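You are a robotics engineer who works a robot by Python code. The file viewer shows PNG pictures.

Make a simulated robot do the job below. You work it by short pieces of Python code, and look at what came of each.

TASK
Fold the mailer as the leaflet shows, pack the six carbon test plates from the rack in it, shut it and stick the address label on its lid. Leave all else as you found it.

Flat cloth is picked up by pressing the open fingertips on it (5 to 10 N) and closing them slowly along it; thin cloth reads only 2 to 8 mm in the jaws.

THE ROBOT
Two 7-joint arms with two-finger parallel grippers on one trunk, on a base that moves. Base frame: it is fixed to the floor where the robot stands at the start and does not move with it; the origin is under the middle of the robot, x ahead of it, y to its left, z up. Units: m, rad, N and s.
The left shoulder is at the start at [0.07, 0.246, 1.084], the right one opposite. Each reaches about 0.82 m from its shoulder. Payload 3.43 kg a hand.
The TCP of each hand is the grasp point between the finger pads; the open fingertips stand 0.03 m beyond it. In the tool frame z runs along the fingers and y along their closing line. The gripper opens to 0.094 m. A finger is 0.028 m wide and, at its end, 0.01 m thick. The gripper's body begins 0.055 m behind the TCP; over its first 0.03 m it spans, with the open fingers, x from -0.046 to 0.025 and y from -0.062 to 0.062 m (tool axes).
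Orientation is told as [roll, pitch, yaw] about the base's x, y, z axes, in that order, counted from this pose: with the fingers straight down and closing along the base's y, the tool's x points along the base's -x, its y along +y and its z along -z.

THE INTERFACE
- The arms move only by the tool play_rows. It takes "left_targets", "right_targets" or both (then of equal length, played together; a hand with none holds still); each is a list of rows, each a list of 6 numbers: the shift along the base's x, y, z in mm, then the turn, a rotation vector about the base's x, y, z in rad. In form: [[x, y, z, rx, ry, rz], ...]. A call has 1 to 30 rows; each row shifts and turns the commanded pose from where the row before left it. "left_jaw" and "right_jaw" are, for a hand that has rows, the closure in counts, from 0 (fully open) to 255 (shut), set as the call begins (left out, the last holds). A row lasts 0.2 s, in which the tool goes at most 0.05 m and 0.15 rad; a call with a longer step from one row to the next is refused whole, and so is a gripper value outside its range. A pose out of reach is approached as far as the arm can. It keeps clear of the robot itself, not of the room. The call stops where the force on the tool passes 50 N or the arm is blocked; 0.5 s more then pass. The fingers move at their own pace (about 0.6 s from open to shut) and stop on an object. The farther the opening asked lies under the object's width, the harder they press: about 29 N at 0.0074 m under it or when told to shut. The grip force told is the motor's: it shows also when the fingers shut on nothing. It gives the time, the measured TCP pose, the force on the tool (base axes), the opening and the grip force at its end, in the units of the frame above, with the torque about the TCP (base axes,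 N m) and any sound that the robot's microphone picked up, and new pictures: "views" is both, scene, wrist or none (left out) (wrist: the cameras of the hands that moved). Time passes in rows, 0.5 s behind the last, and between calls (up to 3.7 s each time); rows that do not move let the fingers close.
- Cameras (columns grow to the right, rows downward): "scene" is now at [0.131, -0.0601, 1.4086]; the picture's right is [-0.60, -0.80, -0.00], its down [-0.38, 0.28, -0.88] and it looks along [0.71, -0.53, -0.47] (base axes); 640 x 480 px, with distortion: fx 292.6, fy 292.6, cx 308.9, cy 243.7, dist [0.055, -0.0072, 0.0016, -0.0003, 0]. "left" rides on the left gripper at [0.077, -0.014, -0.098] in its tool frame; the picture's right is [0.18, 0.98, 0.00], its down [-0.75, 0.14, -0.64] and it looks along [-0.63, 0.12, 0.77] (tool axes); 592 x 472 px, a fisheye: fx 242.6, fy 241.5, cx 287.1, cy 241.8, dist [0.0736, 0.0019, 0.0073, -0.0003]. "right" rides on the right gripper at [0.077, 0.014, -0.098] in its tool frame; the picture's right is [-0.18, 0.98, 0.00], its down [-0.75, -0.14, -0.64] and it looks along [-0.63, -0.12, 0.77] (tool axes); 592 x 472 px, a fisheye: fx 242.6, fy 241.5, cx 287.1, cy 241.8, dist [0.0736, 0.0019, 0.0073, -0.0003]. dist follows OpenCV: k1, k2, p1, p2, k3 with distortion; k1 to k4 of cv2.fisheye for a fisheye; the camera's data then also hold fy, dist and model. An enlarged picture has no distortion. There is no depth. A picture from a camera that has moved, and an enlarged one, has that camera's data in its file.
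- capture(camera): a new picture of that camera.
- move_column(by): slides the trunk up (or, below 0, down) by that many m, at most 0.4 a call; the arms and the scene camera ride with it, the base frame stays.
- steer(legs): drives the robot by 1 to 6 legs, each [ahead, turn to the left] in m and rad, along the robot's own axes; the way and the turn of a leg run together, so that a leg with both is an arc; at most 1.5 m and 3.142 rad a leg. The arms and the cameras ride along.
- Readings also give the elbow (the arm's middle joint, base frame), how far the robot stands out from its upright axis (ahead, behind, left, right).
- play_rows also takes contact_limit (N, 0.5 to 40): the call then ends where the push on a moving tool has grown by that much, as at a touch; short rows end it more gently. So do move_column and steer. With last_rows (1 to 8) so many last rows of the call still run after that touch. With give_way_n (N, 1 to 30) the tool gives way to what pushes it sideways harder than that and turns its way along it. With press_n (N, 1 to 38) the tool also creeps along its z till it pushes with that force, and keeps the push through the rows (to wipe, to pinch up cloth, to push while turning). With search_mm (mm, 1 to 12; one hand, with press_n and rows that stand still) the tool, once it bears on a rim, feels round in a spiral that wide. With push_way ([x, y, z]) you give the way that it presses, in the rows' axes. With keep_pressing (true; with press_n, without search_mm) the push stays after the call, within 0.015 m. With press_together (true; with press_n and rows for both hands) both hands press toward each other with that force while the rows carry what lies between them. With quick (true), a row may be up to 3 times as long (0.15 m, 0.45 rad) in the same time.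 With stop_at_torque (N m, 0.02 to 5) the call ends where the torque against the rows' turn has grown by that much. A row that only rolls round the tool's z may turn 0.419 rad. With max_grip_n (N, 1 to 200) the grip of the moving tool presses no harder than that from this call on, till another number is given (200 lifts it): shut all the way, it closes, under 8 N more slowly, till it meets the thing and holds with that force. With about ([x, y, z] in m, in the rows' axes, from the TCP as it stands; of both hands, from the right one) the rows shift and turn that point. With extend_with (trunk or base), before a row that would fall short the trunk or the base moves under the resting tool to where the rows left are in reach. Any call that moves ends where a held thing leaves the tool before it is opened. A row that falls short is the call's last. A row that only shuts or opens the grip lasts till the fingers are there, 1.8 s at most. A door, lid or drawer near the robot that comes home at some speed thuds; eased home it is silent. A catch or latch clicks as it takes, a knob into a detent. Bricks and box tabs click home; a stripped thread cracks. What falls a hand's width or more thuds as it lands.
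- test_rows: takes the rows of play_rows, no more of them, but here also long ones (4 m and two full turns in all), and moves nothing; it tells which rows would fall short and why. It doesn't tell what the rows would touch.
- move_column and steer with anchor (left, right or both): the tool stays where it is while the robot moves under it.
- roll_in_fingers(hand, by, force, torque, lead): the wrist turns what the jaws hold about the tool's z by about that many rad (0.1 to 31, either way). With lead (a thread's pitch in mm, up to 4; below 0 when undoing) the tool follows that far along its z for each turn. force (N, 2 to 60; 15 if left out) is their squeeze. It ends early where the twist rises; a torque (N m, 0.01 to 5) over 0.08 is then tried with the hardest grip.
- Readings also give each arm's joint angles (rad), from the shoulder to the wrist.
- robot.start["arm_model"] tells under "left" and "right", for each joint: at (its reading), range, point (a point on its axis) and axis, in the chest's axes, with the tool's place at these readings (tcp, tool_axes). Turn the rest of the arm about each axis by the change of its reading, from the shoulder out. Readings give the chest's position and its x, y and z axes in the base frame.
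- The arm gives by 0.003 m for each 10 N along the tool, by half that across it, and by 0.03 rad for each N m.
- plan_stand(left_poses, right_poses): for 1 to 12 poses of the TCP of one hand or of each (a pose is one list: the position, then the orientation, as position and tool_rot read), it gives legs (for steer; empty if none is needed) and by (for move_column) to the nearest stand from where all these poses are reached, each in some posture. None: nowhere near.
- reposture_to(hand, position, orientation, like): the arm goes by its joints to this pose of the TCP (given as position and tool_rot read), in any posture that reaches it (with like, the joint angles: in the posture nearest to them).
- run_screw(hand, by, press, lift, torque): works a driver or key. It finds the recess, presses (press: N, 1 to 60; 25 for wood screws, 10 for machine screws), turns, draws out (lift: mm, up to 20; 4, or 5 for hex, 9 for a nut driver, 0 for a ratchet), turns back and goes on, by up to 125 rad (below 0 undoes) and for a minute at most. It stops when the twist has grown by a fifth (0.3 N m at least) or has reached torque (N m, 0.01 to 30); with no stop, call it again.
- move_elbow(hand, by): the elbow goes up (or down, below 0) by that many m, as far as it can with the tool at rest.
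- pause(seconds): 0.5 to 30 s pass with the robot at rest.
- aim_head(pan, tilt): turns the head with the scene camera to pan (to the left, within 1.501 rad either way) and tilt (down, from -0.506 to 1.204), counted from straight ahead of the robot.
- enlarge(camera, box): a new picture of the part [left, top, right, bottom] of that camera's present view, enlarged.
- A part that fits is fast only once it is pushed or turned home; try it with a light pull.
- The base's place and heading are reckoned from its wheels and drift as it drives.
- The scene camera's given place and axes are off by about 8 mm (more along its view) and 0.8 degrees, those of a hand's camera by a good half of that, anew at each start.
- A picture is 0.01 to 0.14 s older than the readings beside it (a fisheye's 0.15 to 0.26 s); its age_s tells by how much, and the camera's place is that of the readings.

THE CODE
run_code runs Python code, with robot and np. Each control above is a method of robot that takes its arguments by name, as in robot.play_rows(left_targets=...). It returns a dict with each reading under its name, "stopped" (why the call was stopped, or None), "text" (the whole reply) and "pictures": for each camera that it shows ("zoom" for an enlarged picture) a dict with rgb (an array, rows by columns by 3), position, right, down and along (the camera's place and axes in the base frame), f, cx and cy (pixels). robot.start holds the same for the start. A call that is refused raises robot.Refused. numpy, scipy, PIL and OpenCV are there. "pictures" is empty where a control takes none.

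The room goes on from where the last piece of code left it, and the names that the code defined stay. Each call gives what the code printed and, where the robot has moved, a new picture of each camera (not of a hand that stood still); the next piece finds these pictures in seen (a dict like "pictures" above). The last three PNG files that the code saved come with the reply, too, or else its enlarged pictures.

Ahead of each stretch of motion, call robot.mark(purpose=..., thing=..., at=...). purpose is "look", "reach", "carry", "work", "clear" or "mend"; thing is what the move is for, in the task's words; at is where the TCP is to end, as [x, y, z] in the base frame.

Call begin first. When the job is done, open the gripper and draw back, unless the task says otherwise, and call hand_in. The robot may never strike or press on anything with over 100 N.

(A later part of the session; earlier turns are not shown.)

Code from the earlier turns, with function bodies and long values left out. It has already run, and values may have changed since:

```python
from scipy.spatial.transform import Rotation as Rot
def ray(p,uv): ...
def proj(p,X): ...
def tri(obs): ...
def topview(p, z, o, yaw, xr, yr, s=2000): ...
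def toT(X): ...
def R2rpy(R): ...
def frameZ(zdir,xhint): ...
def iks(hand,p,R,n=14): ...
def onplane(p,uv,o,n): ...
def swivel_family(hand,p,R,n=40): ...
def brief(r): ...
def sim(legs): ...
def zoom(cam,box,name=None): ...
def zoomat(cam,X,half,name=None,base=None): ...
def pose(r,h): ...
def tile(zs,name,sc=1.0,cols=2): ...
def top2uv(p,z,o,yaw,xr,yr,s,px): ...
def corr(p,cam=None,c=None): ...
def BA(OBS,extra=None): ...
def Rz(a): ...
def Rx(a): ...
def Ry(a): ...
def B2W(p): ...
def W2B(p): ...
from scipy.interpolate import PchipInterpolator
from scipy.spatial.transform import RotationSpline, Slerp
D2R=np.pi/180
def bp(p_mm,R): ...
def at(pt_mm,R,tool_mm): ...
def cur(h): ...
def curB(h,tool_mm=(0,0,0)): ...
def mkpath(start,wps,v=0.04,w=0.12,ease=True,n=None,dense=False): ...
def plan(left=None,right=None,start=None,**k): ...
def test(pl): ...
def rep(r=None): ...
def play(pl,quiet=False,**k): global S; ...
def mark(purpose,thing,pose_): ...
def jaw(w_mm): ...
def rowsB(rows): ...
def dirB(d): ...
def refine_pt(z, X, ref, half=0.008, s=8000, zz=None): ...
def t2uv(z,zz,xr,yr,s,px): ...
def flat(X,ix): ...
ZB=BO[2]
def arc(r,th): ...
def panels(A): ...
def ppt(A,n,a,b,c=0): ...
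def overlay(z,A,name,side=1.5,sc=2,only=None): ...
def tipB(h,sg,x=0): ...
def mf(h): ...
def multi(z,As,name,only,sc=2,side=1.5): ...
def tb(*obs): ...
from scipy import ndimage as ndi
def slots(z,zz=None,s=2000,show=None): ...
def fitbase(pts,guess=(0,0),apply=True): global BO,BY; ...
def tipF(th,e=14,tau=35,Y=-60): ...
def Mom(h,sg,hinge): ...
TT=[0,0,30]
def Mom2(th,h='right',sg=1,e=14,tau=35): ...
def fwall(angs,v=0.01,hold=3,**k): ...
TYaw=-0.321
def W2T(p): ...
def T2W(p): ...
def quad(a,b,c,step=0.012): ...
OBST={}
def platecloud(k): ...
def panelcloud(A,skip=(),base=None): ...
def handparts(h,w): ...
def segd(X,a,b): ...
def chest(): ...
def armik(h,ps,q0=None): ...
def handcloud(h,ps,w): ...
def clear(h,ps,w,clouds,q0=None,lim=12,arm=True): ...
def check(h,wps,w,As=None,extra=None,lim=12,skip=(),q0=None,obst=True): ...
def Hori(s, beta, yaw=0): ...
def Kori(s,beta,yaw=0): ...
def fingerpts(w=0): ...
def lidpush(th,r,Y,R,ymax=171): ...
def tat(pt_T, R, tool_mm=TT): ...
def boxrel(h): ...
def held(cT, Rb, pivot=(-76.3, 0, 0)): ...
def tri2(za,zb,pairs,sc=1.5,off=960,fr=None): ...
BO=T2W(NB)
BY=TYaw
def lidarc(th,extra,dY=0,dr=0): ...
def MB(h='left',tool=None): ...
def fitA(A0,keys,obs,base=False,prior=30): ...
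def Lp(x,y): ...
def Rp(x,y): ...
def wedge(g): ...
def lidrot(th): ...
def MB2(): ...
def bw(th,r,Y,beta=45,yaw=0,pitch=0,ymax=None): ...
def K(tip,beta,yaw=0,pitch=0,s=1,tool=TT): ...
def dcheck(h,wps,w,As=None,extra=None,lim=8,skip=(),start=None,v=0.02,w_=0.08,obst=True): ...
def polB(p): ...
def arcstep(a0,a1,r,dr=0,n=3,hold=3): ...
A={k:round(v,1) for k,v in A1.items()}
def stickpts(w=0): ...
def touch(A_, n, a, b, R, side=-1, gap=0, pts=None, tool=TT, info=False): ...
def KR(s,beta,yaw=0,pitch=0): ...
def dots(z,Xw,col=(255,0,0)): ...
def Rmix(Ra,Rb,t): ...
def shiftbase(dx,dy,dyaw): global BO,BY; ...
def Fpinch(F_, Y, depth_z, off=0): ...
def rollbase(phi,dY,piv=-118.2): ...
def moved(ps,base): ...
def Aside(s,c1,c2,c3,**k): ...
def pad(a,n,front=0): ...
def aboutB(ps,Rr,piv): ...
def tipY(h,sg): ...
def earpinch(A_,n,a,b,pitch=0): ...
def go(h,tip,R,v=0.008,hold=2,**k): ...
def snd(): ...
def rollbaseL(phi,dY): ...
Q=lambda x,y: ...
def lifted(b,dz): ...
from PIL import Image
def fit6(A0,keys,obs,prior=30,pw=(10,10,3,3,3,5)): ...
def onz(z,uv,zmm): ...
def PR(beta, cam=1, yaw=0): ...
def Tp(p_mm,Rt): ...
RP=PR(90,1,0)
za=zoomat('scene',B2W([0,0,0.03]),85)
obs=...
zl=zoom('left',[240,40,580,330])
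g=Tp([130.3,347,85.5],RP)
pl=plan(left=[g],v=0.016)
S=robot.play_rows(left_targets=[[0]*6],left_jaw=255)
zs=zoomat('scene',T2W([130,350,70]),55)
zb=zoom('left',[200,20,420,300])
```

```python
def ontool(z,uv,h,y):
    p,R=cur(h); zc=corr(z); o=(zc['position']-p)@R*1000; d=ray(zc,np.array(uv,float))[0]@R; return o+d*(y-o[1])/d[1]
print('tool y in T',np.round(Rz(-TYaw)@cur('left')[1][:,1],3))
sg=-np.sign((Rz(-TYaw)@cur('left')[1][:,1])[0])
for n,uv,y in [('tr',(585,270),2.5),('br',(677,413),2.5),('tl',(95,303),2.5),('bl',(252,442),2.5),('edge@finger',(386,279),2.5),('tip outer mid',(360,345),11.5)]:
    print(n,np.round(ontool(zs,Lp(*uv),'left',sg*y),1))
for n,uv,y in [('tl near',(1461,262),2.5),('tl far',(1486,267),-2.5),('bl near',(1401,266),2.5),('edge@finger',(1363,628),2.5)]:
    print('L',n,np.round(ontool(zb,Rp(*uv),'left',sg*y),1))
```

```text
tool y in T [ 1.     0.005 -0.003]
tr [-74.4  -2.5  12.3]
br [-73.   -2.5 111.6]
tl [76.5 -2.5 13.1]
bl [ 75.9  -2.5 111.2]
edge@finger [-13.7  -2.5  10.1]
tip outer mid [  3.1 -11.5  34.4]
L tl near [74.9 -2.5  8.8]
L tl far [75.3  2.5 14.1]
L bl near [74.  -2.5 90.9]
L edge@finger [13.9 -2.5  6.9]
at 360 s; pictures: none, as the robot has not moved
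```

```python
shiftbase(4.8,-4.3,-0.2); A.update(F=88.5,B=86.5,lid=1,wl=55.5,wr=1.5)
def flow(start,wv,v0=0.012,w=0.13,dense=False):
    # rows through waypoints [(pose,speed m/row)], speed blended smoothly along the way
    Ps=[start]+[a for a,_ in wv]; V=np.array([v0]+[b for _,b in wv]); p=np.array([a[0] for a in Ps]); Rs=Rot.from_matrix([a[1] for a in Ps])
    L=np.array([max(np.linalg.norm(p[i+1]-p[i]),(Rs[i+1]*Rs[i].inv()).magnitude()*max(V[i],V[i+1])/w,1e-4) for i in range(len(p)-1)]); s=np.r_[0,np.cumsum(L)]
    f=PchipInterpolator(s,p) if len(p)>2 else (lambda x:p[0]+np.outer(x/s[-1],p[1]-p[0])); sl=Slerp(s,Rs)
    ss=np.linspace(0,s[-1],600); v=np.sqrt(np.interp(ss,s,V**2)); t=np.r_[0,np.cumsum(np.diff(ss)/((v[1:]+v[:-1])/2))]
    N=int(np.ceil(t[-1]))
    while True:
        sk=np.clip(np.interp(np.linspace(0,t[-1],N+1),t,ss),0,s[-1]); pp=f(sk); rr=sl(sk); rows=np.c_[np.diff(pp,axis=0)*1000,(rr[1:]*rr[:-1].inv()).as_rotvec()]
        if np.linalg.norm(rows[:,:3],axis=1).max()<49 and np.linalg.norm(rows[:,3:],axis=1).max()<0.147: break
        N+=1
    if dense:
        sk=np.linspace(0,s[-1],max(int(s[-1]/0.012),6)); return list(zip(f(sk),sl(sk).as_matrix()))
    return rows.tolist()
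gx,gz=np.meshgrid(np.linspace(-74.3,75.7,31),np.linspace(9.5,109.5,21)); PLT=np.c_[gx.ravel(),0*gx.ravel(),gz.ravel()]
def fcheck(h,poses,w,A_=None,extra=None,lim=10,skip=(),drop=(),load=False,q=None):
    cl={k:v for k,v in OBST.items() if k not in drop}
    if A_ is not None: cl.update(panelcloud(A_,skip))
    if extra: cl.update(extra)
    worst={}; bad=0
    for i,ps in enumerate(poses):
        res,q,ok=clear(h,ps,w,cl,q,lim); bad+=not ok
        if load:
            for k,Xw in cl.items():
                X=(Xw-ps[0])@ps[1]*1000; d=np.abs(X-[0.7,0,59.5])-[75,2.5,50]; sd=np.linalg.norm(np.maximum(d,0),axis=1).min()
                if sd<lim: res.append((round(sd),'load',k))
        for d,a,b in res:
            if d<worst.get((a,b),(99,))[0]: worst[(a,b)]=(d,i)
    print(h,len(poses),'pts noik',bad,'q_end',np.round(q,2),' '.join('%s/%s:%d@%d'%(a,b,d,i) for (a,b),(d,i) in sorted(worst.items(),key=lambda t:t[1])[:14]))
    return q
BE=[0.7,0,109.5]; YC=18
def carry(k,start):
    h=5.0*k; p,R=start; b0=W2B(p+R@np.array(BE)/1000)*1000; ry=(TYaw-BY)/D2R
    return [((p+[0,0,0.03],R),0.022),(at([b0[0]+2,b0[1]-50,118],PR(86,1,ry),BE),0.04),(at([0.25*b0[0]+5,225,116],PR(62,1,ry*0.4),BE),0.045),(at([10,YC+10,94],PR(48),BE),0.032),(at([56,YC,h+24],PR(45),BE),0.014),(at([71.8,YC,h+2.6],PR(45),BE),0.005)]
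LT=[0.7,-30,30]
def lower(k):
    h=5.0*k; e=0 if k else 2
    return [(at([-12.9,YC,h+21.5],PR(58),LT),0.012),(at([-19.3,YC,h+7.6+e/2],PR(70),LT),0.008),(at([-25,YC,h+3.5+e],PR(73),LT),0.005),(at([-32,YC,h+5+e],PR(73),LT),0.008),(at([-38,YC,h+35],PR(74),LT),0.025)]
Rh={'R':handcloud('right',cur('right'),14)}
c=carry(0,cur('left')); q=fcheck('left',flow(cur('left'),c,dense=True),5,A,Rh,lim=22,drop=('plate1','rack'),load=True)
fcheck('left',flow(c[-1][0],lower(0),dense=True),60,A,Rh,lim=22,drop=('plate1','rack'),q=q)
r1=flow(cur('left'),c,0.008); r2=flow(c[-1][0],lower(0),0.006); print(len(r1),len(r2))
test({'left_targets':r1}); 
big=np.array(r1); test({'left_targets':plan(left=[a for a,_ in c+lower(0)],n=30)['left_targets']})
```

```text
left 50 pts noik 0 q_end [ 1.65 -0.09  1.05  1.63 -1.92 -1.49  0.87] load/base:2@49 load/B:3@49 load/R:4@43 body/F:11@49 load/sl:17@42 load/il:17@42 wrist/R:19@49 load/ebl:20@43
left 6 pts noik 0 q_end [ 1.59 -0.03  1.21  1.45 -1.4  -1.4   0.36] tip-/base:5@3 any/table:6@3 fing-/F:8@4 body/F:10@1 wrist/R:18@1 fing-/base:19@3
21 8
TEST 21 rows: every row is in reach
TEST 30 rows: every row is in reach
at 360 s; pictures: scene
```

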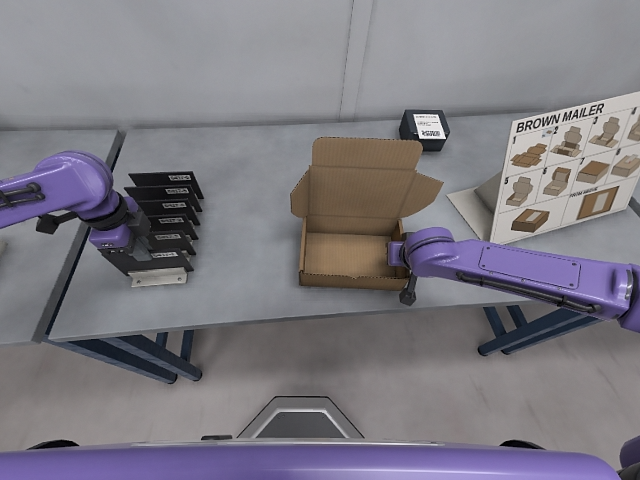

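```python
def wingP(s,om,lam,gam=45,d=22,out=0,A_=None):
    n='wl' if s>0 else 'wr'; M=panels(dict(A_ or A,**{n:om,'lid':lam}))[n][0]; a,b=M[:3,0],s*M[:3,1]; g=gam*D2R
    z=-(np.cos(g)*a+np.sin(g)*b); x=-np.sin(g)*a+np.cos(g)*b
    tip=M[:3,3]+120.5*a+63.5*b+z*(d-out); return at(tip,frameZ(z,x),TT)
for gam in (45,35):
    print('gamma',gam)
    L_=[(1.5,1,45),(1.5,1,0),(45,1,0),(90,1,0),(90,20,0),(90,40,0),(90,40,40)]
    check('right',[wingP(-1,o,l,gam,out=t) for o,l,t in L_],[30,3,3,3,3,3,30],[dict(A,wr=o,lid=l,tuck=40) for o,l,t in L_],lim=25,skip=('wr',))
    L_=[(55,1,45),(55,1,0),(90,1,0),(90,20,0),(90,40,0),(90,40,40)]
    check('left',[wingP(1,o,l,gam,out=t) for o,l,t in L_],[30,3,3,3,3,30],[dict(A,wl=o,lid=l,tuck=40) for o,l,t in L_],lim=25,skip=('wl',),q0=[1.7,0.3,1.0,1.8,-1.8,-1.3,2.2])
```

```text
gamma 45
0 ok [ 1.55  1.08  1.57  1.24 -0.27 -1.71 -0.87] 
1 ok [ 1.5   1.06  1.56  1.31 -0.34 -1.58 -0.92] 
2 ok [ 1.59  1.43  1.44  2.03 -1.2  -0.86 -0.01] 
3 ok [ 1.62  1.2   1.4   2.31 -1.94 -1.43  1.73] 
4 NOIK [ 1.47  1.28  1.22  2.48 -2.66 -1.44  2.08] 
5 NOIK [ 1.81  0.81  0.46  2.42 -2.83 -2.04  2.97] 
6 NOIK [ 1.69  0.86  0.52  2.48 -2.83 -2.2   2.97] 
0 ok [ 2.07  0.74  1.06  2.14 -1.77 -0.81  1.22] 
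1 ok [ 1.96  0.64  1.06  2.02 -1.87 -0.76  1.26] 
2 ok [ 1.97  0.27  1.12  1.93 -1.7  -1.42  2.21] 
3 ok [ 1.95  0.13  0.96  2.1  -2.01 -1.71  2.77] 
4 ok [ 1.44  0.19  0.98  2.04 -2.39 -2.33  2.97] 
5 ok [ 1.29  0.23  1.06  2.13 -2.4  -2.53  2.97] 
gamma 35
0 ok [ 1.61  1.06  1.56  1.3  -0.42 -1.75 -0.74] 
1 ok [ 1.55  1.04  1.55  1.35 -0.5  -1.62 -0.78] 
2 ok [ 1.65  1.34  1.44  1.97 -1.16 -1.11  0.15] 
3 ok [ 1.73  1.15  1.36  2.21 -1.66 -1.47  1.63] sbox/tuck:25
4 ok [ 1.58  1.28  1.24  2.48 -2.34 -1.42  1.94] sbox/tuck:25
5 ok [ 2.    0.83  0.36  2.48 -2.83 -1.78  2.89] sbox/tuck:25
6 NOIK [ 1.85  0.83  0.41  2.48 -2.83 -1.97  2.96] 
0 ok [ 2.03  0.67  1.16  2.01 -1.41 -1.    1.04] 
1 ok [ 1.94  0.59  1.14  1.92 -1.5  -0.94  1.05] 
2 ok [ 2.05  0.24  1.08  1.84 -1.45 -1.28  2.  ] sbox/tuck:25
3 ok [ 2.11  0.1   0.93  2.08 -1.87 -1.42  2.61] sbox/tuck:25
4 ok [ 1.64  0.14  0.95  2.09 -2.18 -2.13  2.97] sbox/tuck:25
5 ok [ 1.47  0.22  1.08  2.2  -2.16 -2.39  2.97]
at 360 s; pictures: none, as the robot has not moved
```

```python
YC=0
t0,R0_=curB('right',TT); Rs_=wingP(-1,1.5,1,35,out=45); tS=W2B(Rs_[0]+Rs_[1]@np.array(TT)/1000)*1000; RS=Rz(-BY)@Rs_[1]; print(t0,tS)
wv=[(at(t0-R0_[:,2]*60+[0,0,8],R0_,TT),0.03),(at([-28,-128,105],Rmix(R0_,RS,0.08),TT),0.03),(at([20,-180,175],Rmix(R0_,RS,0.6),TT),0.03),(Rs_,0.01)]
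fcheck('right',flow(cur('right'),wv,dense=True),30,A,lim=20)
rr=pad(flow(cur('right'),wv,0.01),0,2); print(len(rr))
c=carry(0,cur('left')); q=fcheck('left',flow(cur('left'),c,dense=True),5,A,None,lim=22,drop=('plate1','rack'),load=True)
fcheck('left',flow(c[-1][0],lower(0),dense=True),60,A,None,lim=22,drop=('plate1','rack'),q=q)
r1=flow(cur('left'),c[:-2]+[(c[-2][0],0.008)],0.008); print(len(r1))
n=max(len(r1),len(rr)); pl={'left_targets':pad(r1,n,n-len(r1)),'right_targets':pad(rr,n)}; test(pl)
```

```text
[  11.7503 -114.27     10.5486] [  84.8044 -183.666   210.26  ]
right 36 pts noik 0 q_end [ 1.56  1.06  1.64  1.3  -0.45 -1.78 -0.71] body/ir:1@0 body/or:2@0 body/sr:2@0 body/efr:4@0 tip+/base:5@0 any/table:6@0 fing-/or:6@2 fing-/sr:6@2 tip-/or:7@2 tip-/sr:7@4 fing-/efr:10@2 tip-/ebr:10@2 tip-/efr:10@2 fing-/ebr:11@1
21
left 52 pts noik 0 q_end [ 1.65 -0.15  1.05  1.57 -1.89 -1.48  0.86] load/base:2@51 load/B:3@51 body/F:11@51
left 6 pts noik 0 q_end [ 1.58 -0.09  1.22  1.38 -1.38 -1.42  0.35] tip-/base:5@3 any/table:6@3 fing-/F:8@4 body/F:10@1 fing-/base:19@3
20
TEST 21 rows: every row is in reach
at 360 s; pictures: scene
```

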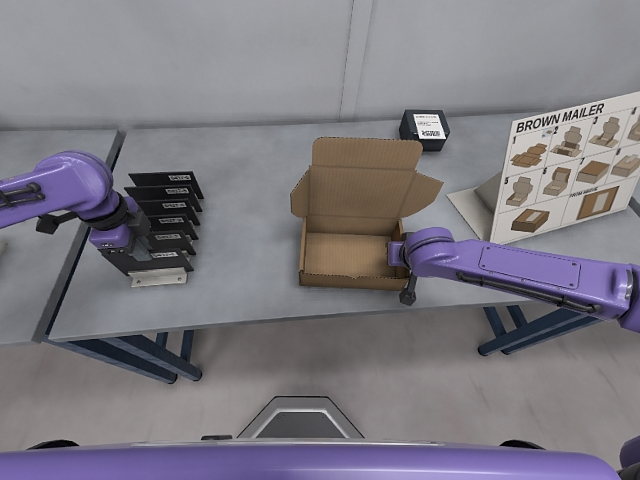

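```python
mark('clear','mailer',Rs_); play({'right_targets':rr},quiet=True,right_jaw=jaw(30))
mark('carry','carbon test plate 1',c[-2][0]); play({'left_targets':r1})
print('BE',np.round(curB('left',BE)[0],1))
za=zoomat('scene',B2W([0.02,0,0.03]),80); zb=zoom('left',[130,0,480,330])
tile([za,zb],'a.png',1.5); multi(za,[A],'b.png',['base','or','sr','ir','ol','sl','il','F','B'])
```

```text
l B [-19.8  -2.  101.3] z [ 0.708 -0.001 -0.707] x [0.003 1.    0.001] F [ 0.3  0.5 -2.2] T [0.01 0.07 0.03] w 0.004 g 28.6 q [ 1.71 -0.14  1.09  1.65 -1.83 -1.53  0.89]
r B [  84.7 -201.7  231.4] z [-0.01   0.585 -0.811] x [-0.039 -0.811 -0.584] F [-0.2  0.  -0.1] T [-0.02  0.02  0.02] w 0.03 g 0.1 q [ 1.57  1.07  1.62  1.31 -0.44 -1.75 -0.74]
t 370.5 stopped None chest z 1.2235 ["left joints allow a turn about the tool's z of: [3.84, -2.793]", 'stops so far: 3, the hardest at 97 N']
BE [57.7 -1.5 23.9]
at 371 s; pictures: scene, right, left, a.png, b.png
```

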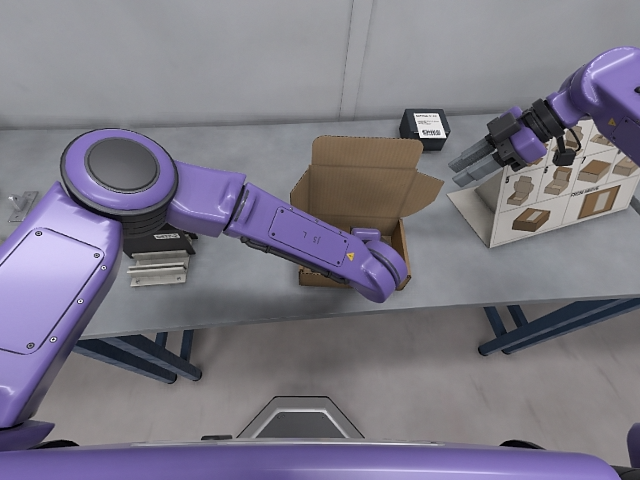

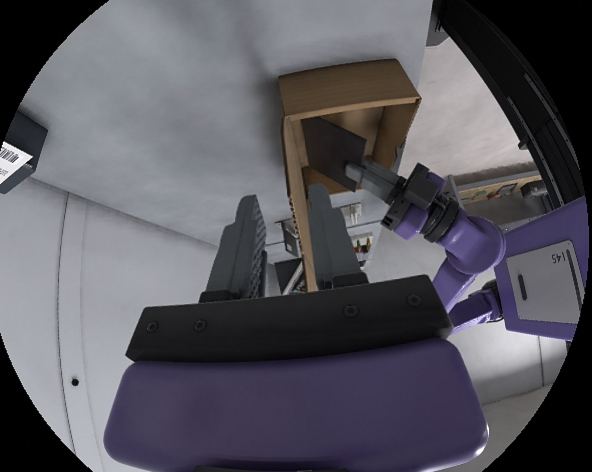

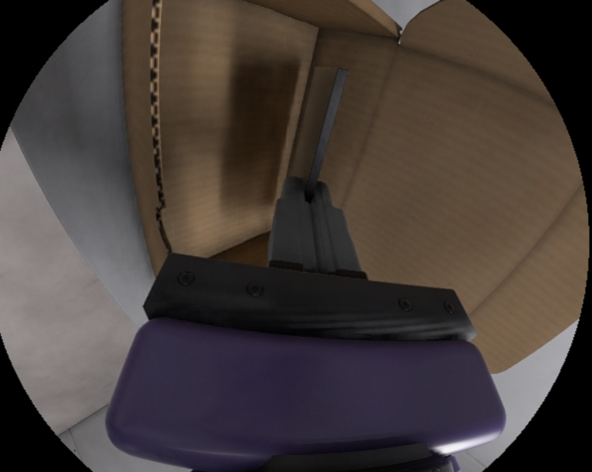

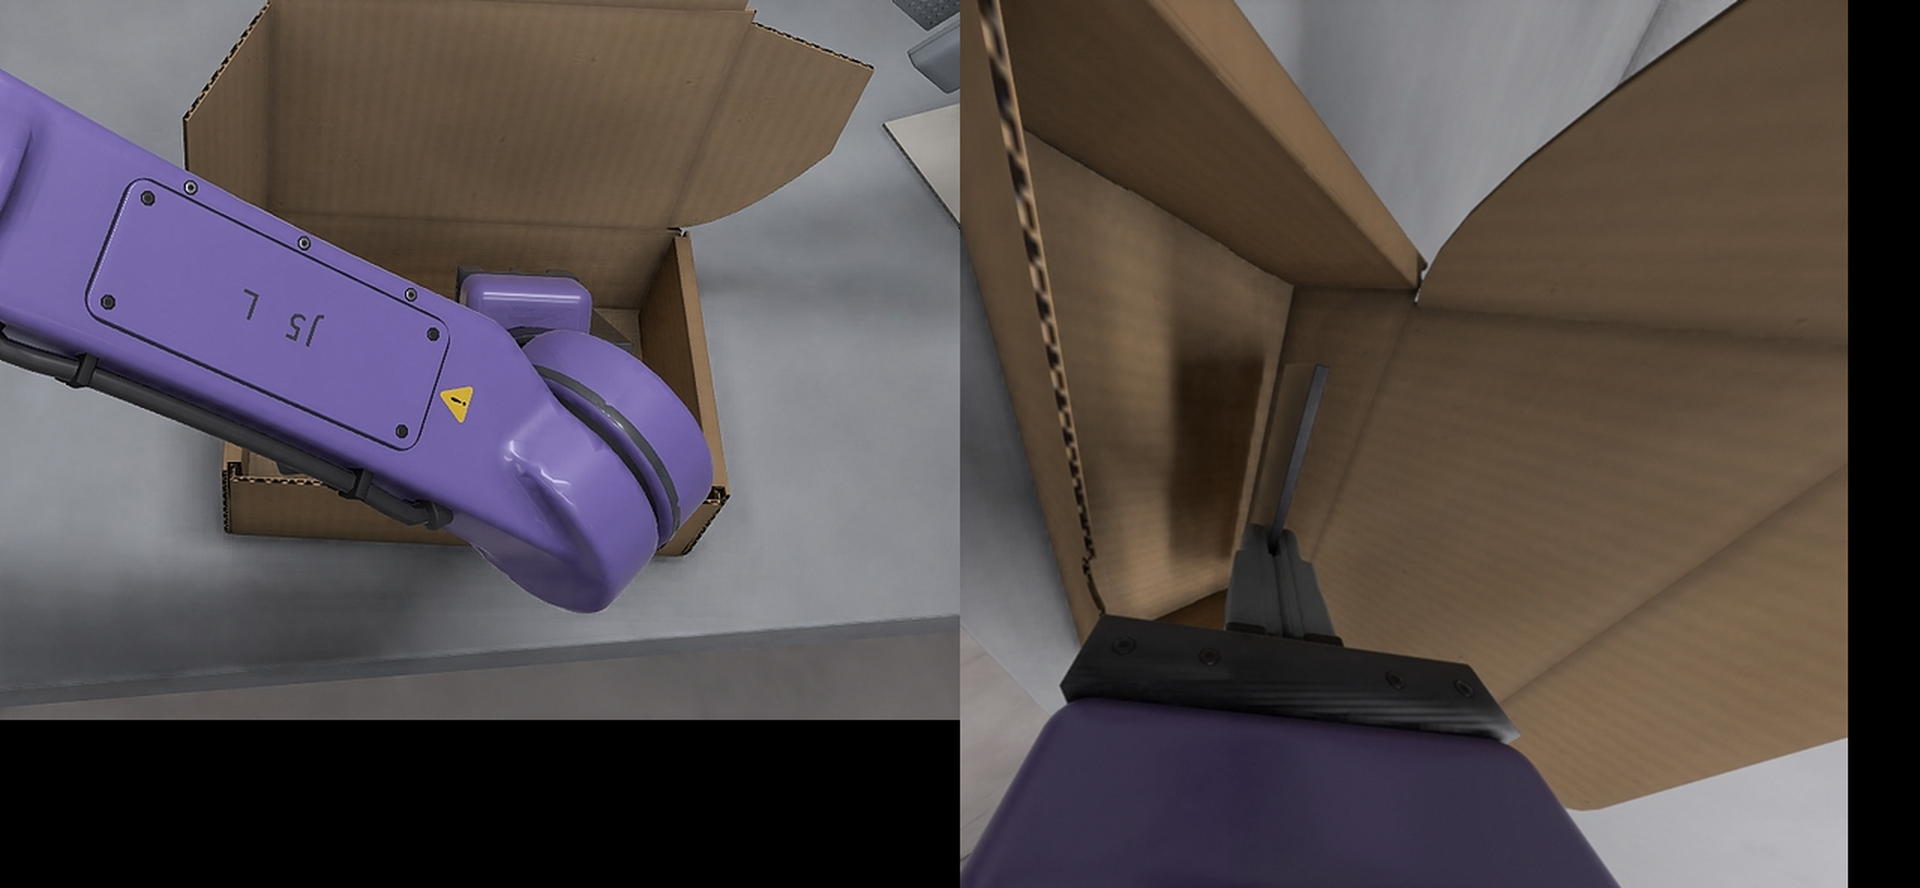

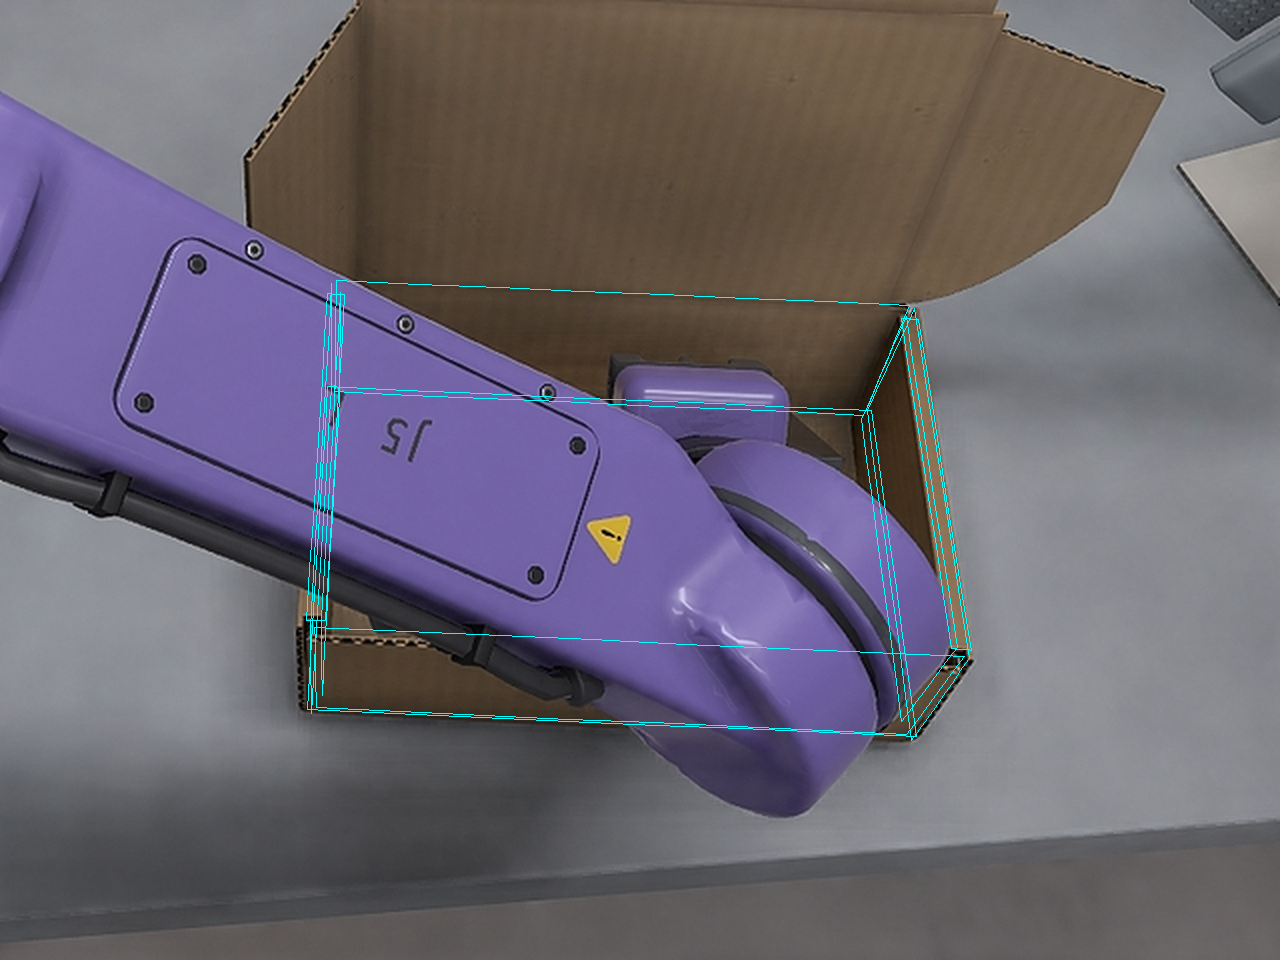

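```python
zc_=zoom('right',[265,45,435,215])
Image.fromarray(zc_['rgb']).resize((1184,1184),Image.LANCZOS).save('a.png')
p,R=cur('left'); cor=np.array([[x,y,z] for x in (-74.3,75.7) for y in (-2.5,2.5) for z in (9.5,109.5)])/1000@R.T+p
print(np.round(proj(corr(zc_),cor)*2+0.5))
print(np.round(proj(corr(zb),cor)*1.5+[960,0]))
```

```text
[[ 604.  766.]
 [ 247.  595.]
 [ 592.  782.]
 [ 236.  611.]
 [ 523. 1056.]
 [ 288.  924.]
 [ 515. 1067.]
 [ 280.  934.]]
[[1236.  660.]
 [1240.  571.]
 [1244.  661.]
 [1245.  572.]
 [1319.  351.]
 [1285.  358.]
 [1334.  355.]
 [1294.  360.]]
at 371 s; pictures: a.png
```

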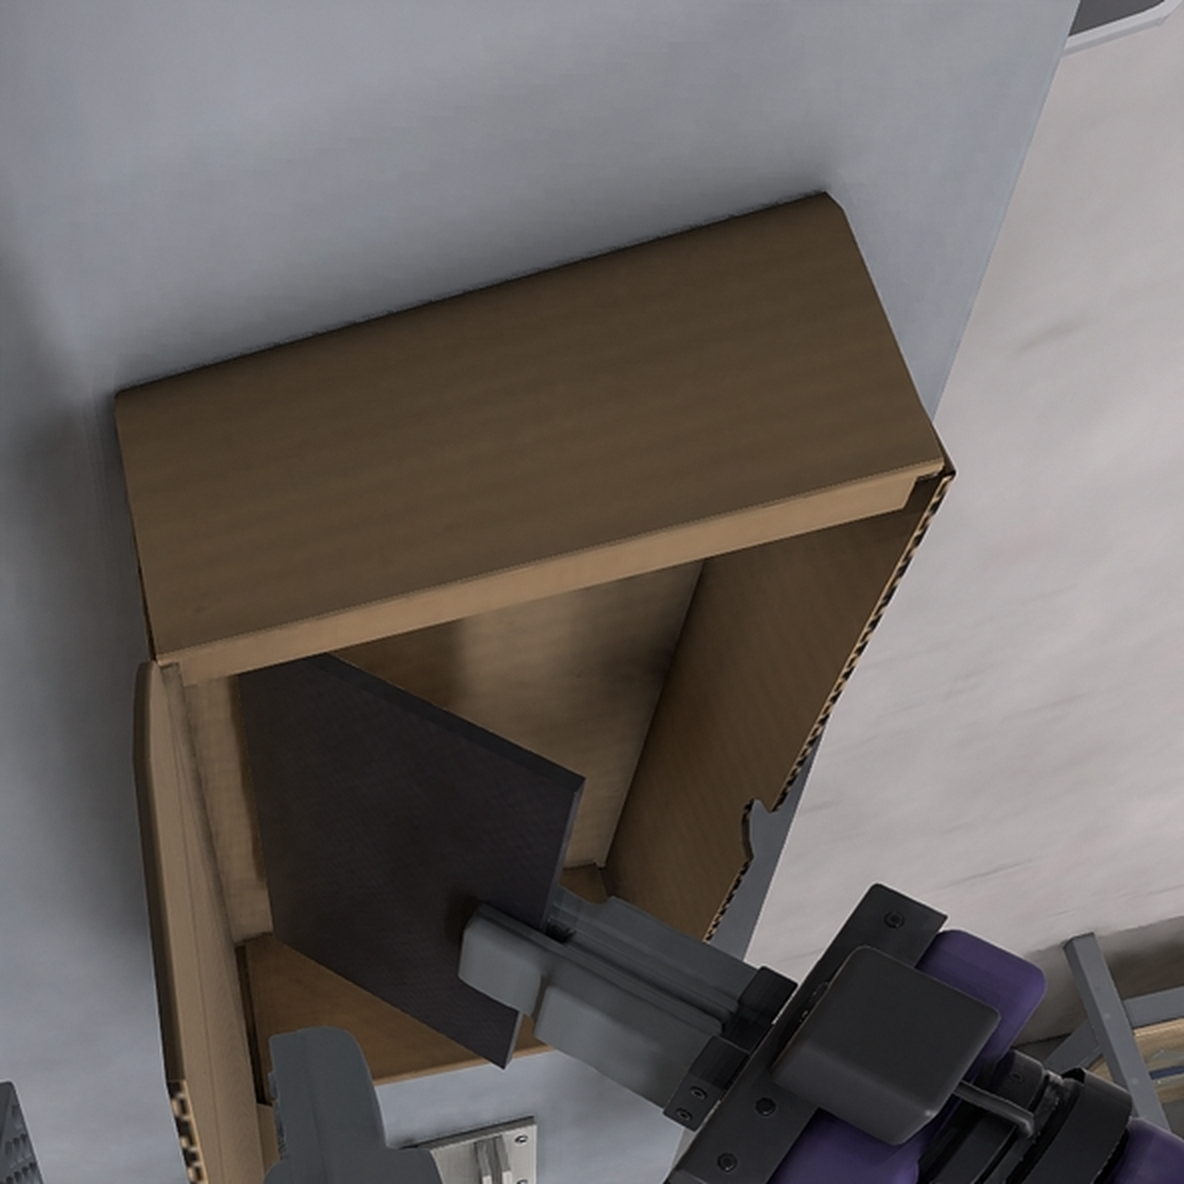

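```python
print('left cam foot',np.round(W2B(onz(zb,Rp(1294,286),0))*1000,1))
print('left cam foot line',[np.round(W2B(onz(zb,Rp(*uv),0))*1000,1) for uv in [(1277,360),(1254,460),(1025,128),(1160,208)]])
for uv,z_ in [((236,946),0),((606,866),0),((118,394),-3),((826,193),-3),((160,660),72),((942,462),72),((700,560),0)]: print('right cam',np.round(W2B(onz(zc_,Q(*uv),z_))*1000,1))
for uv,z_ in [((640,309),0),((228,532),-3),((683,555),-3),((688,237),72),((728,496),72)]: print('scene',np.round(W2B(onz(za,Lp(*uv),z_))*1000,1))
X,e=tri([(corr(zb),Rp(1294,286)),(corr(zc_),Q(236,946))]); print(np.round(W2B(X)*1000,1),e)
X,e=tri([(corr(zb),Rp(1294,366)),(corr(zc_),Q(273,935))]); print('plate bl',np.round(W2B(X)*1000,1),e, np.round(W2B(cor[7])*1000,1))
X,e=tri([(corr(zb),Rp(1329,367)),(corr(zc_),Q(503,1068))]); print('plate tl',np.round(W2B(X)*1000,1),e, np.round(W2B(cor[6])*1000,1))
```

```text
left cam foot [ 77.2 105.9   0. ]
left cam foot line [array([75.1, 72.3,  0. ]), array([71.2, 11.2,  0. ]), array([-54.3, 106. ,   0. ]), array([-10.4, 105.8,   0. ])]
right cam [ 77.3 117.6   0. ]
right cam [-72.9 119.9   0. ]
right cam [  77.2 -114.7   -3. ]
right cam [ -75.8 -113.6   -3. ]
right cam [  78.1 -116.6   72. ]
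right cam [ -76.3 -115.4   72. ]
right cam [-71.9 -26.    0. ]
scene [  74.7 -110.5    0. ]
scene [-75.4 119.3  -3. ]
scene [ -76.8 -117.2   -3. ]
scene [  72.8 -117.5   72. ]
scene [ -79.2 -116.9   72. ]
[ 75.8 106.4   4.2] [0.0025510004436395638, 0.002551000443639667]
plate bl [62.  71.3 26. ] [0.0007961044747806451, 0.000796104474780364] [59.7 73.5 25.8]
plate tl [-7.6 71.6 95.3] [0.001615117013354499, 0.0016151170133543486] [-11.1  73.6  96.4]
at 371 s; pictures: none, as the robot has not moved
```

```python
e=at([70.8,YC,2.8],PR(45),BE)
mark('carry','carbon test plate 1',e)
play({'left_targets':flow(cur('left'),[(e,0.005)],0.008)+[[0]*6]},quiet=True); print('BE',np.round(curB('left',BE)[0],1),mf('left'))
lw=lower(0)
mark('carry','carbon test plate 1',lw[1][0])
play({'left_targets':[[0]*6]*2+flow(cur('left'),lw[:2],0.006)},left_jaw=jaw(60)); print('LT',np.round(curB('left',LT)[0],1),snd())
zc_=zoom('right',[265,45,435,215]); zb=zoom('left',[130,0,480,330])
tile([zc_,zb],'a.png',1.5)
```

```text
BE [68.6  0.3  2.5] [-1.55  0.7  -1.4 ]
l B [-1.6 -1.  47.3] z [ 0.342 -0.006 -0.94 ] x [ 0.003  1.    -0.005] F [ 0.7  1.  -0.5] T [ 0.04 -0.01 -0.01] w 0.0598 g 0.1 q [ 1.54 -0.11  1.17  1.33 -1.5  -1.35  0.36]
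r B [  84.7 -201.7  231.5] z [-0.01   0.585 -0.811] x [-0.039 -0.811 -0.584] F [-0.6 -0.8 -0.7] T [-0.03  0.03  0.01] w 0.03 g 0.1 q [ 1.56  1.07  1.62  1.31 -0.44 -1.75 -0.74]
t 374.0 stopped None chest z 1.2242 ["left joints allow a turn about the tool's z of: [3.316, -2.618]", 'stops so far: 3, the hardest at 97 N']
LT [-19.6  -0.4   8.8] []
at 374 s; pictures: scene, left, a.png
```

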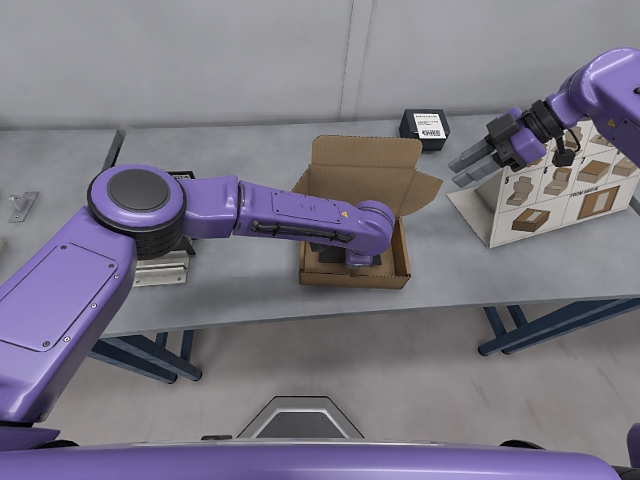

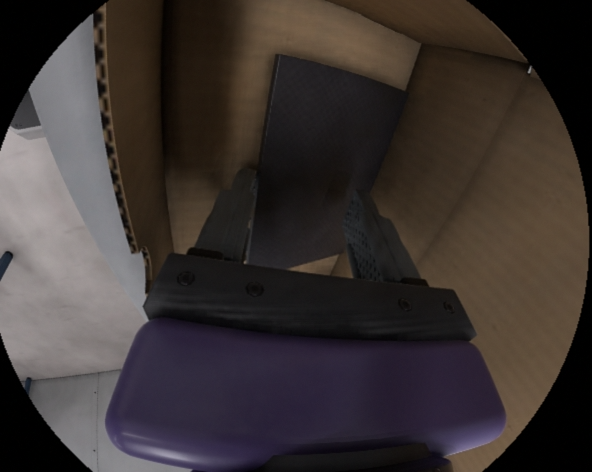

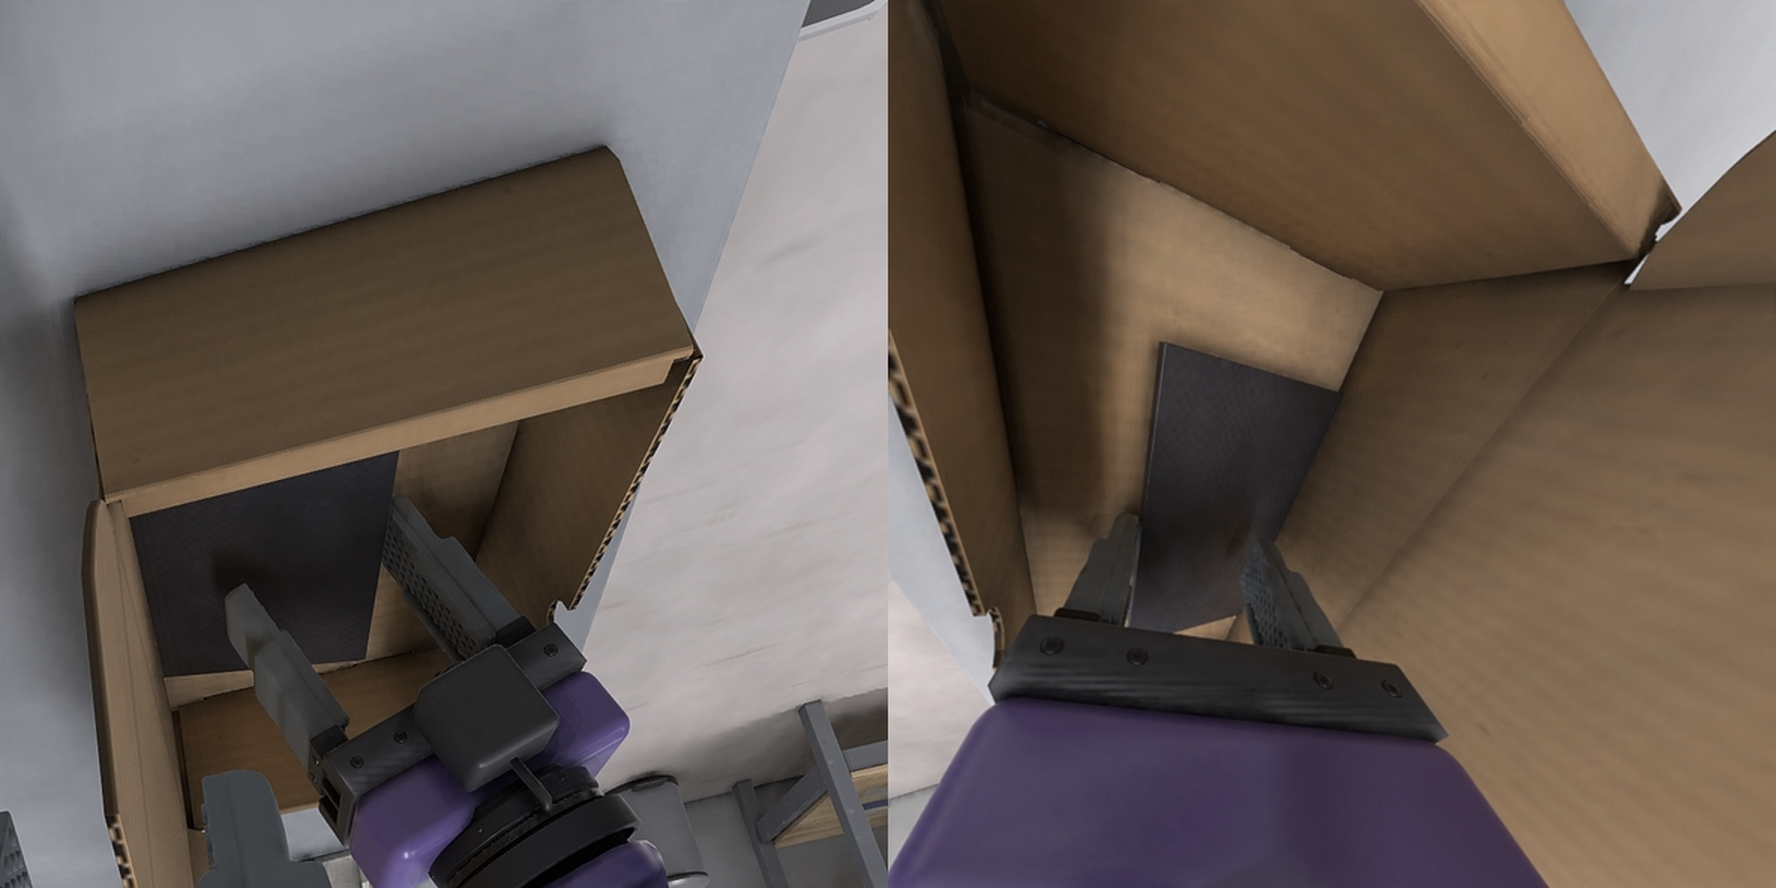

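```python
R8=lambda x,y:((x-888)/1.5,y/1.5)
for a,b in [((367,659),(1165,343)),((166,676),(1339,392))]:
    X,e=tri([(corr(zc_),Lp(*a)),(corr(zb),R8(*b))]); print(np.round(W2B(X)*1000,1),np.round(e[0]*1000,1))
print('foot',np.round(W2B(onz(zb,R8(1383,290),0))*1000,1))
for uv,z_ in [((76,298),-3),((606,146),-3),((105,499),72),((694,349),72)]: print('right cam',np.round(W2B(onz(zc_,Lp(*uv),z_))*1000,1))
def topick(k):
    g=Tp([130.3+45*k,347.5,86.0],RP); hv=Tp([130.3+45*k,347.5,122],RP); b=W2B(hv[0]+hv[1]@np.array(TT)/1000)*1000; ry=(TYaw-BY)/D2R
    return [(at([-22,25,108],PR(77),TT),0.04),(at([-16+0.1*(b[0]+16),170,132],PR(82,1,ry*0.4),TT),0.047),(at([b[0]+6,b[1]-70,140],PR(89,1,ry),TT),0.035),(hv,0.016),(g,0.006)]
lw=lower(0); fcheck('left',flow(cur('left'),lw[2:],dense=True),60,A,lim=15,drop=('plate1','rack'))
fcheck('left',flow(lw[-1][0],topick(1),dense=True),30,A,lim=22,drop=('plate1','rack'))
fcheck('left',flow(lw[-1][0],topick(5),dense=True),30,A,lim=22,drop=('plate1','plate2','plate3','plate4','plate5','rack'))
print(len(flow(lw[-1][0],topick(1),0.02)),len(flow(lw[-1][0],topick(5),0.02)))
```

```text
[-19.6  73.6  21.7] 1.8
[77.2 74.4  4. ] 2.7
foot [ 76.3 107.9   0. ]
right cam [  81.  -114.9   -3. ]
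right cam [ -72.1 -114.2   -3. ]
right cam [  82.3 -116.3   72. ]
right cam [ -73.3 -115.5   72. ]
left 6 pts noik 0 q_end [ 1.58 -0.09  1.22  1.38 -1.38 -1.42  0.36] tip-/base:5@1 any/table:6@1 fing-/F:8@3 body/F:10@1
left 44 pts noik 0 q_end [ 1.7   1.16  1.24  1.8  -1.09 -1.61 -0.37] fing+/plate3:14@43 tip+/plate2:15@42 tip-/plate2:15@42 fing+/plate2:15@43 fing-/plate2:15@43 tip+/plate3:20@42 fing+/wl:21@16
left 51 pts noik 0 q_end [ 1.51  0.48  1.42  0.59 -0.93 -1.71 -0.85] fing+/wl:7@17 tip+/wl:9@17 tip+/plate6:13@49 fing+/plate6:13@50 tip-/plate6:17@49 fing-/plate6:17@50
18 20
at 374 s; pictures: none, as the robot has not moved
```

```python
def topick(k):
    g=Tp([130.3+45*k,347.5,86.0],RP); hv=Tp([130.3+45*k,347.5,120],RP); b=W2B(hv[0]+hv[1]@np.array(TT)/1000)*1000; ry=(TYaw-BY)/D2R
    return [(at([-22,25,108],PR(77),TT),0.04),(at([-20,175,132],PR(82,1,ry*0.4),TT),0.047),(at([b[0]+6-0.12*(b[0]+20),b[1]-70,140],PR(89,1,ry),TT),0.035),(hv,0.016),(g,0.006)]
def pick(k):
    w=topick(k); mark('reach','carbon test plate %d'%(k+1),w[-1][0])
    play({'left_targets':flow(cur('left'),w,0.018)},quiet=True,left_jaw=jaw(28))
    t=W2T(cur('left')[0]+cur('left')[1]@np.array(TT)/1000); print('tip T',np.round(t,1),mf('left'),S['stopped'],snd())
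    return t
def grip():
    global S
    S=robot.play_rows(left_targets=[[0]*6],left_jaw=255); print('w',S['left_width'],'g',S['left_grasp_force'],'F',mf('left'),'tip T',np.round(W2T(cur('left')[0]+cur('left')[1]@np.array(TT)/1000),1))
mark('clear','carbon test plate 1',lw[-1][0])
play({'left_targets':flow(cur('left'),lw[2:],0.004)},quiet=True); print(snd(),mf('left'),np.round(curB('left',LT)[0],1))
t=pick(1)
if not S['stopped'] and np.abs(t-[175.3,347.5,86]).max()<3.5: grip()
za=zoomat('scene',B2W([0.0,0,0.03]),80); zb=zoom('left',[200,20,420,300])
tile([za,zb],'a.png',1.5)
```

```text
[] [-0.32 -0.49  0.4 ] [-38.1  -1.   35.2]
tip T [174.7 346.1  85.2] [ 0.36 -0.05 -0.3 ] None []
w 0.004 g 29.1 F [ 0.18  0.12 -0.07] tip T [173.5 347.3  86. ]
at 380 s; pictures: scene, left, a.png
```

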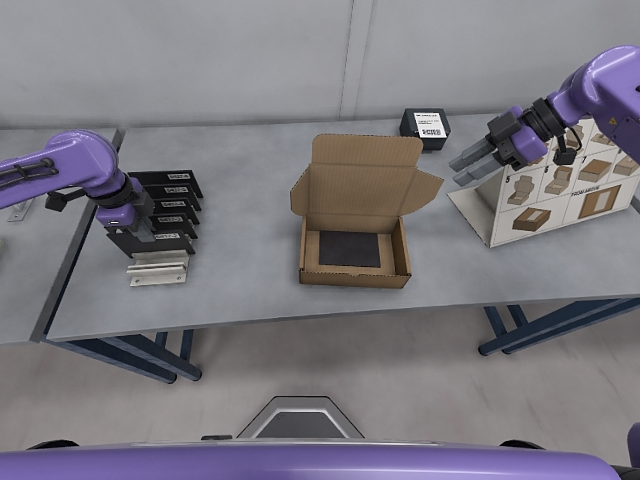

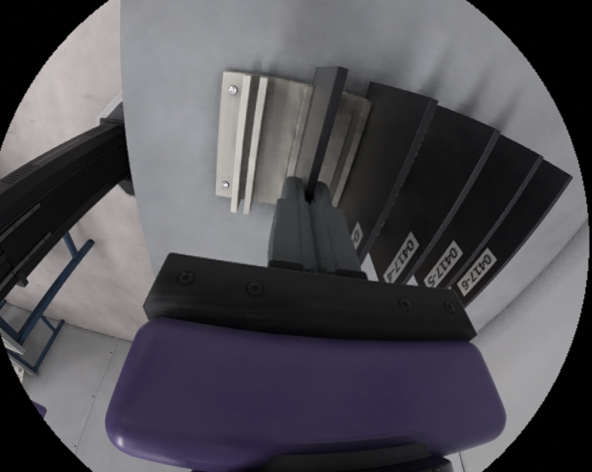

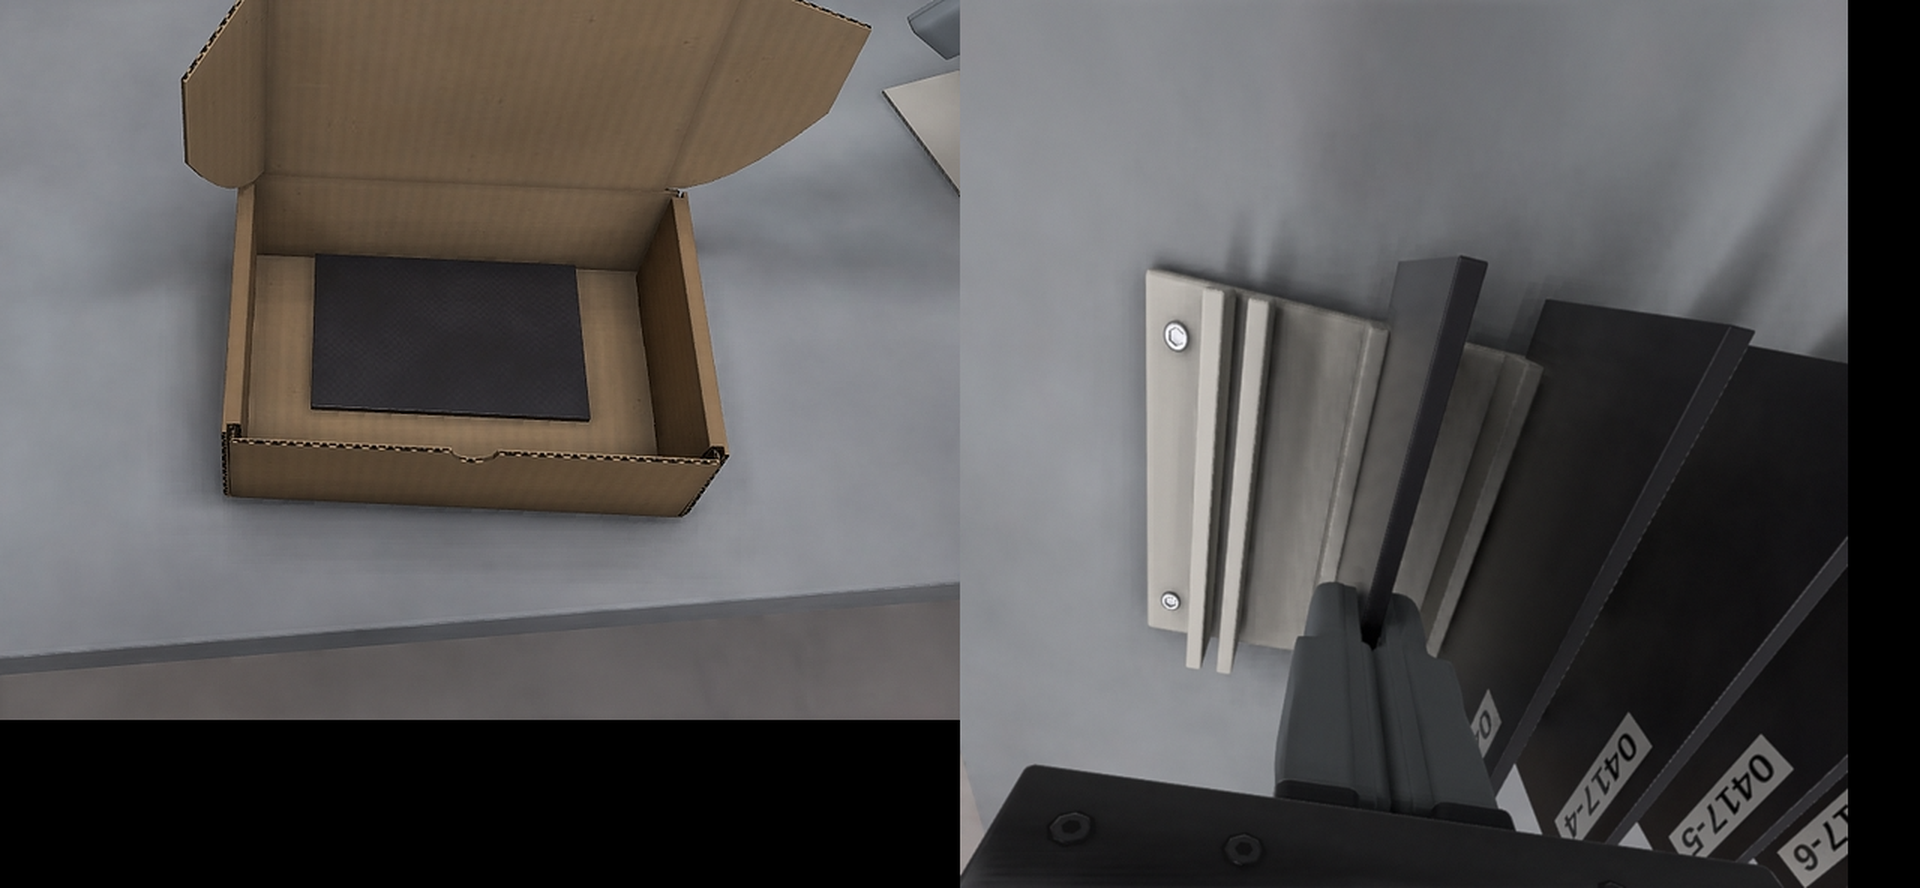

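```python
def stack(z,k):
    zc=corr(z); s=4000; im=topview(zc,ZB+0.005*k,BO,BY,(-0.05,0.10),(-0.10,0.10),s).astype(np.float32)
    br=(im[...,0]-im[...,2])/(im.sum(2)+20); m=(br<0.035)&(im.sum(2)<260); m=ndi.binary_opening(m,iterations=4); lab,n=ndi.label(m); m=lab==np.argmax(np.bincount(lab.ravel())[1:])+1
    X=lambda r:100-r/s*1000; Y=lambda c:100-c/s*1000
    cs=np.arange(160,640,20); top=np.array([X(np.nonzero(m[:,c])[0].min()) for c in cs]); bot=np.array([X(np.nonzero(m[:,c])[0].max()) for c in cs])
    rs=np.arange(160,440,20); le=np.array([Y(np.nonzero(m[r])[0].min()) for r in rs]); ri=np.array([Y(np.nonzero(m[r])[0].max()) for r in rs])
    a,b=np.polyfit(Y(cs),top,1); print('stack far X %.1f near %.1f left %.1f right %.1f yaw %.2f'%(b,bot.mean(),le.mean(),ri.mean(),-a/D2R)); return b,(le.mean()+ri.mean())/2,-a/D2R
stack(za,1)
for uv,z_ in [((257,254),0),((636,270),0),((228,495),-3),((683,516),-3),((316,253),5),((575,265),5),((590,417),5),((311,405),5)]: print('scene',np.round(W2B(onz(za,Lp(*uv),z_))*1000,1))
```

```text
stack far X 76.6 near -22.1 left 75.7 right -71.3 yaw -0.02
scene [ 78.6 110.2   0. ]
scene [  79.  -109.2    0. ]
scene [-72.8 118.4  -3. ]
scene [ -73. -118.   -3.]
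scene [77.6 76.2  5. ]
scene [ 77.1 -72.8   5. ]
scene [-21.5 -72.6   5. ]
scene [-21.8  76.7   5. ]
at 380 s; pictures: none, as the robot has not moved
```

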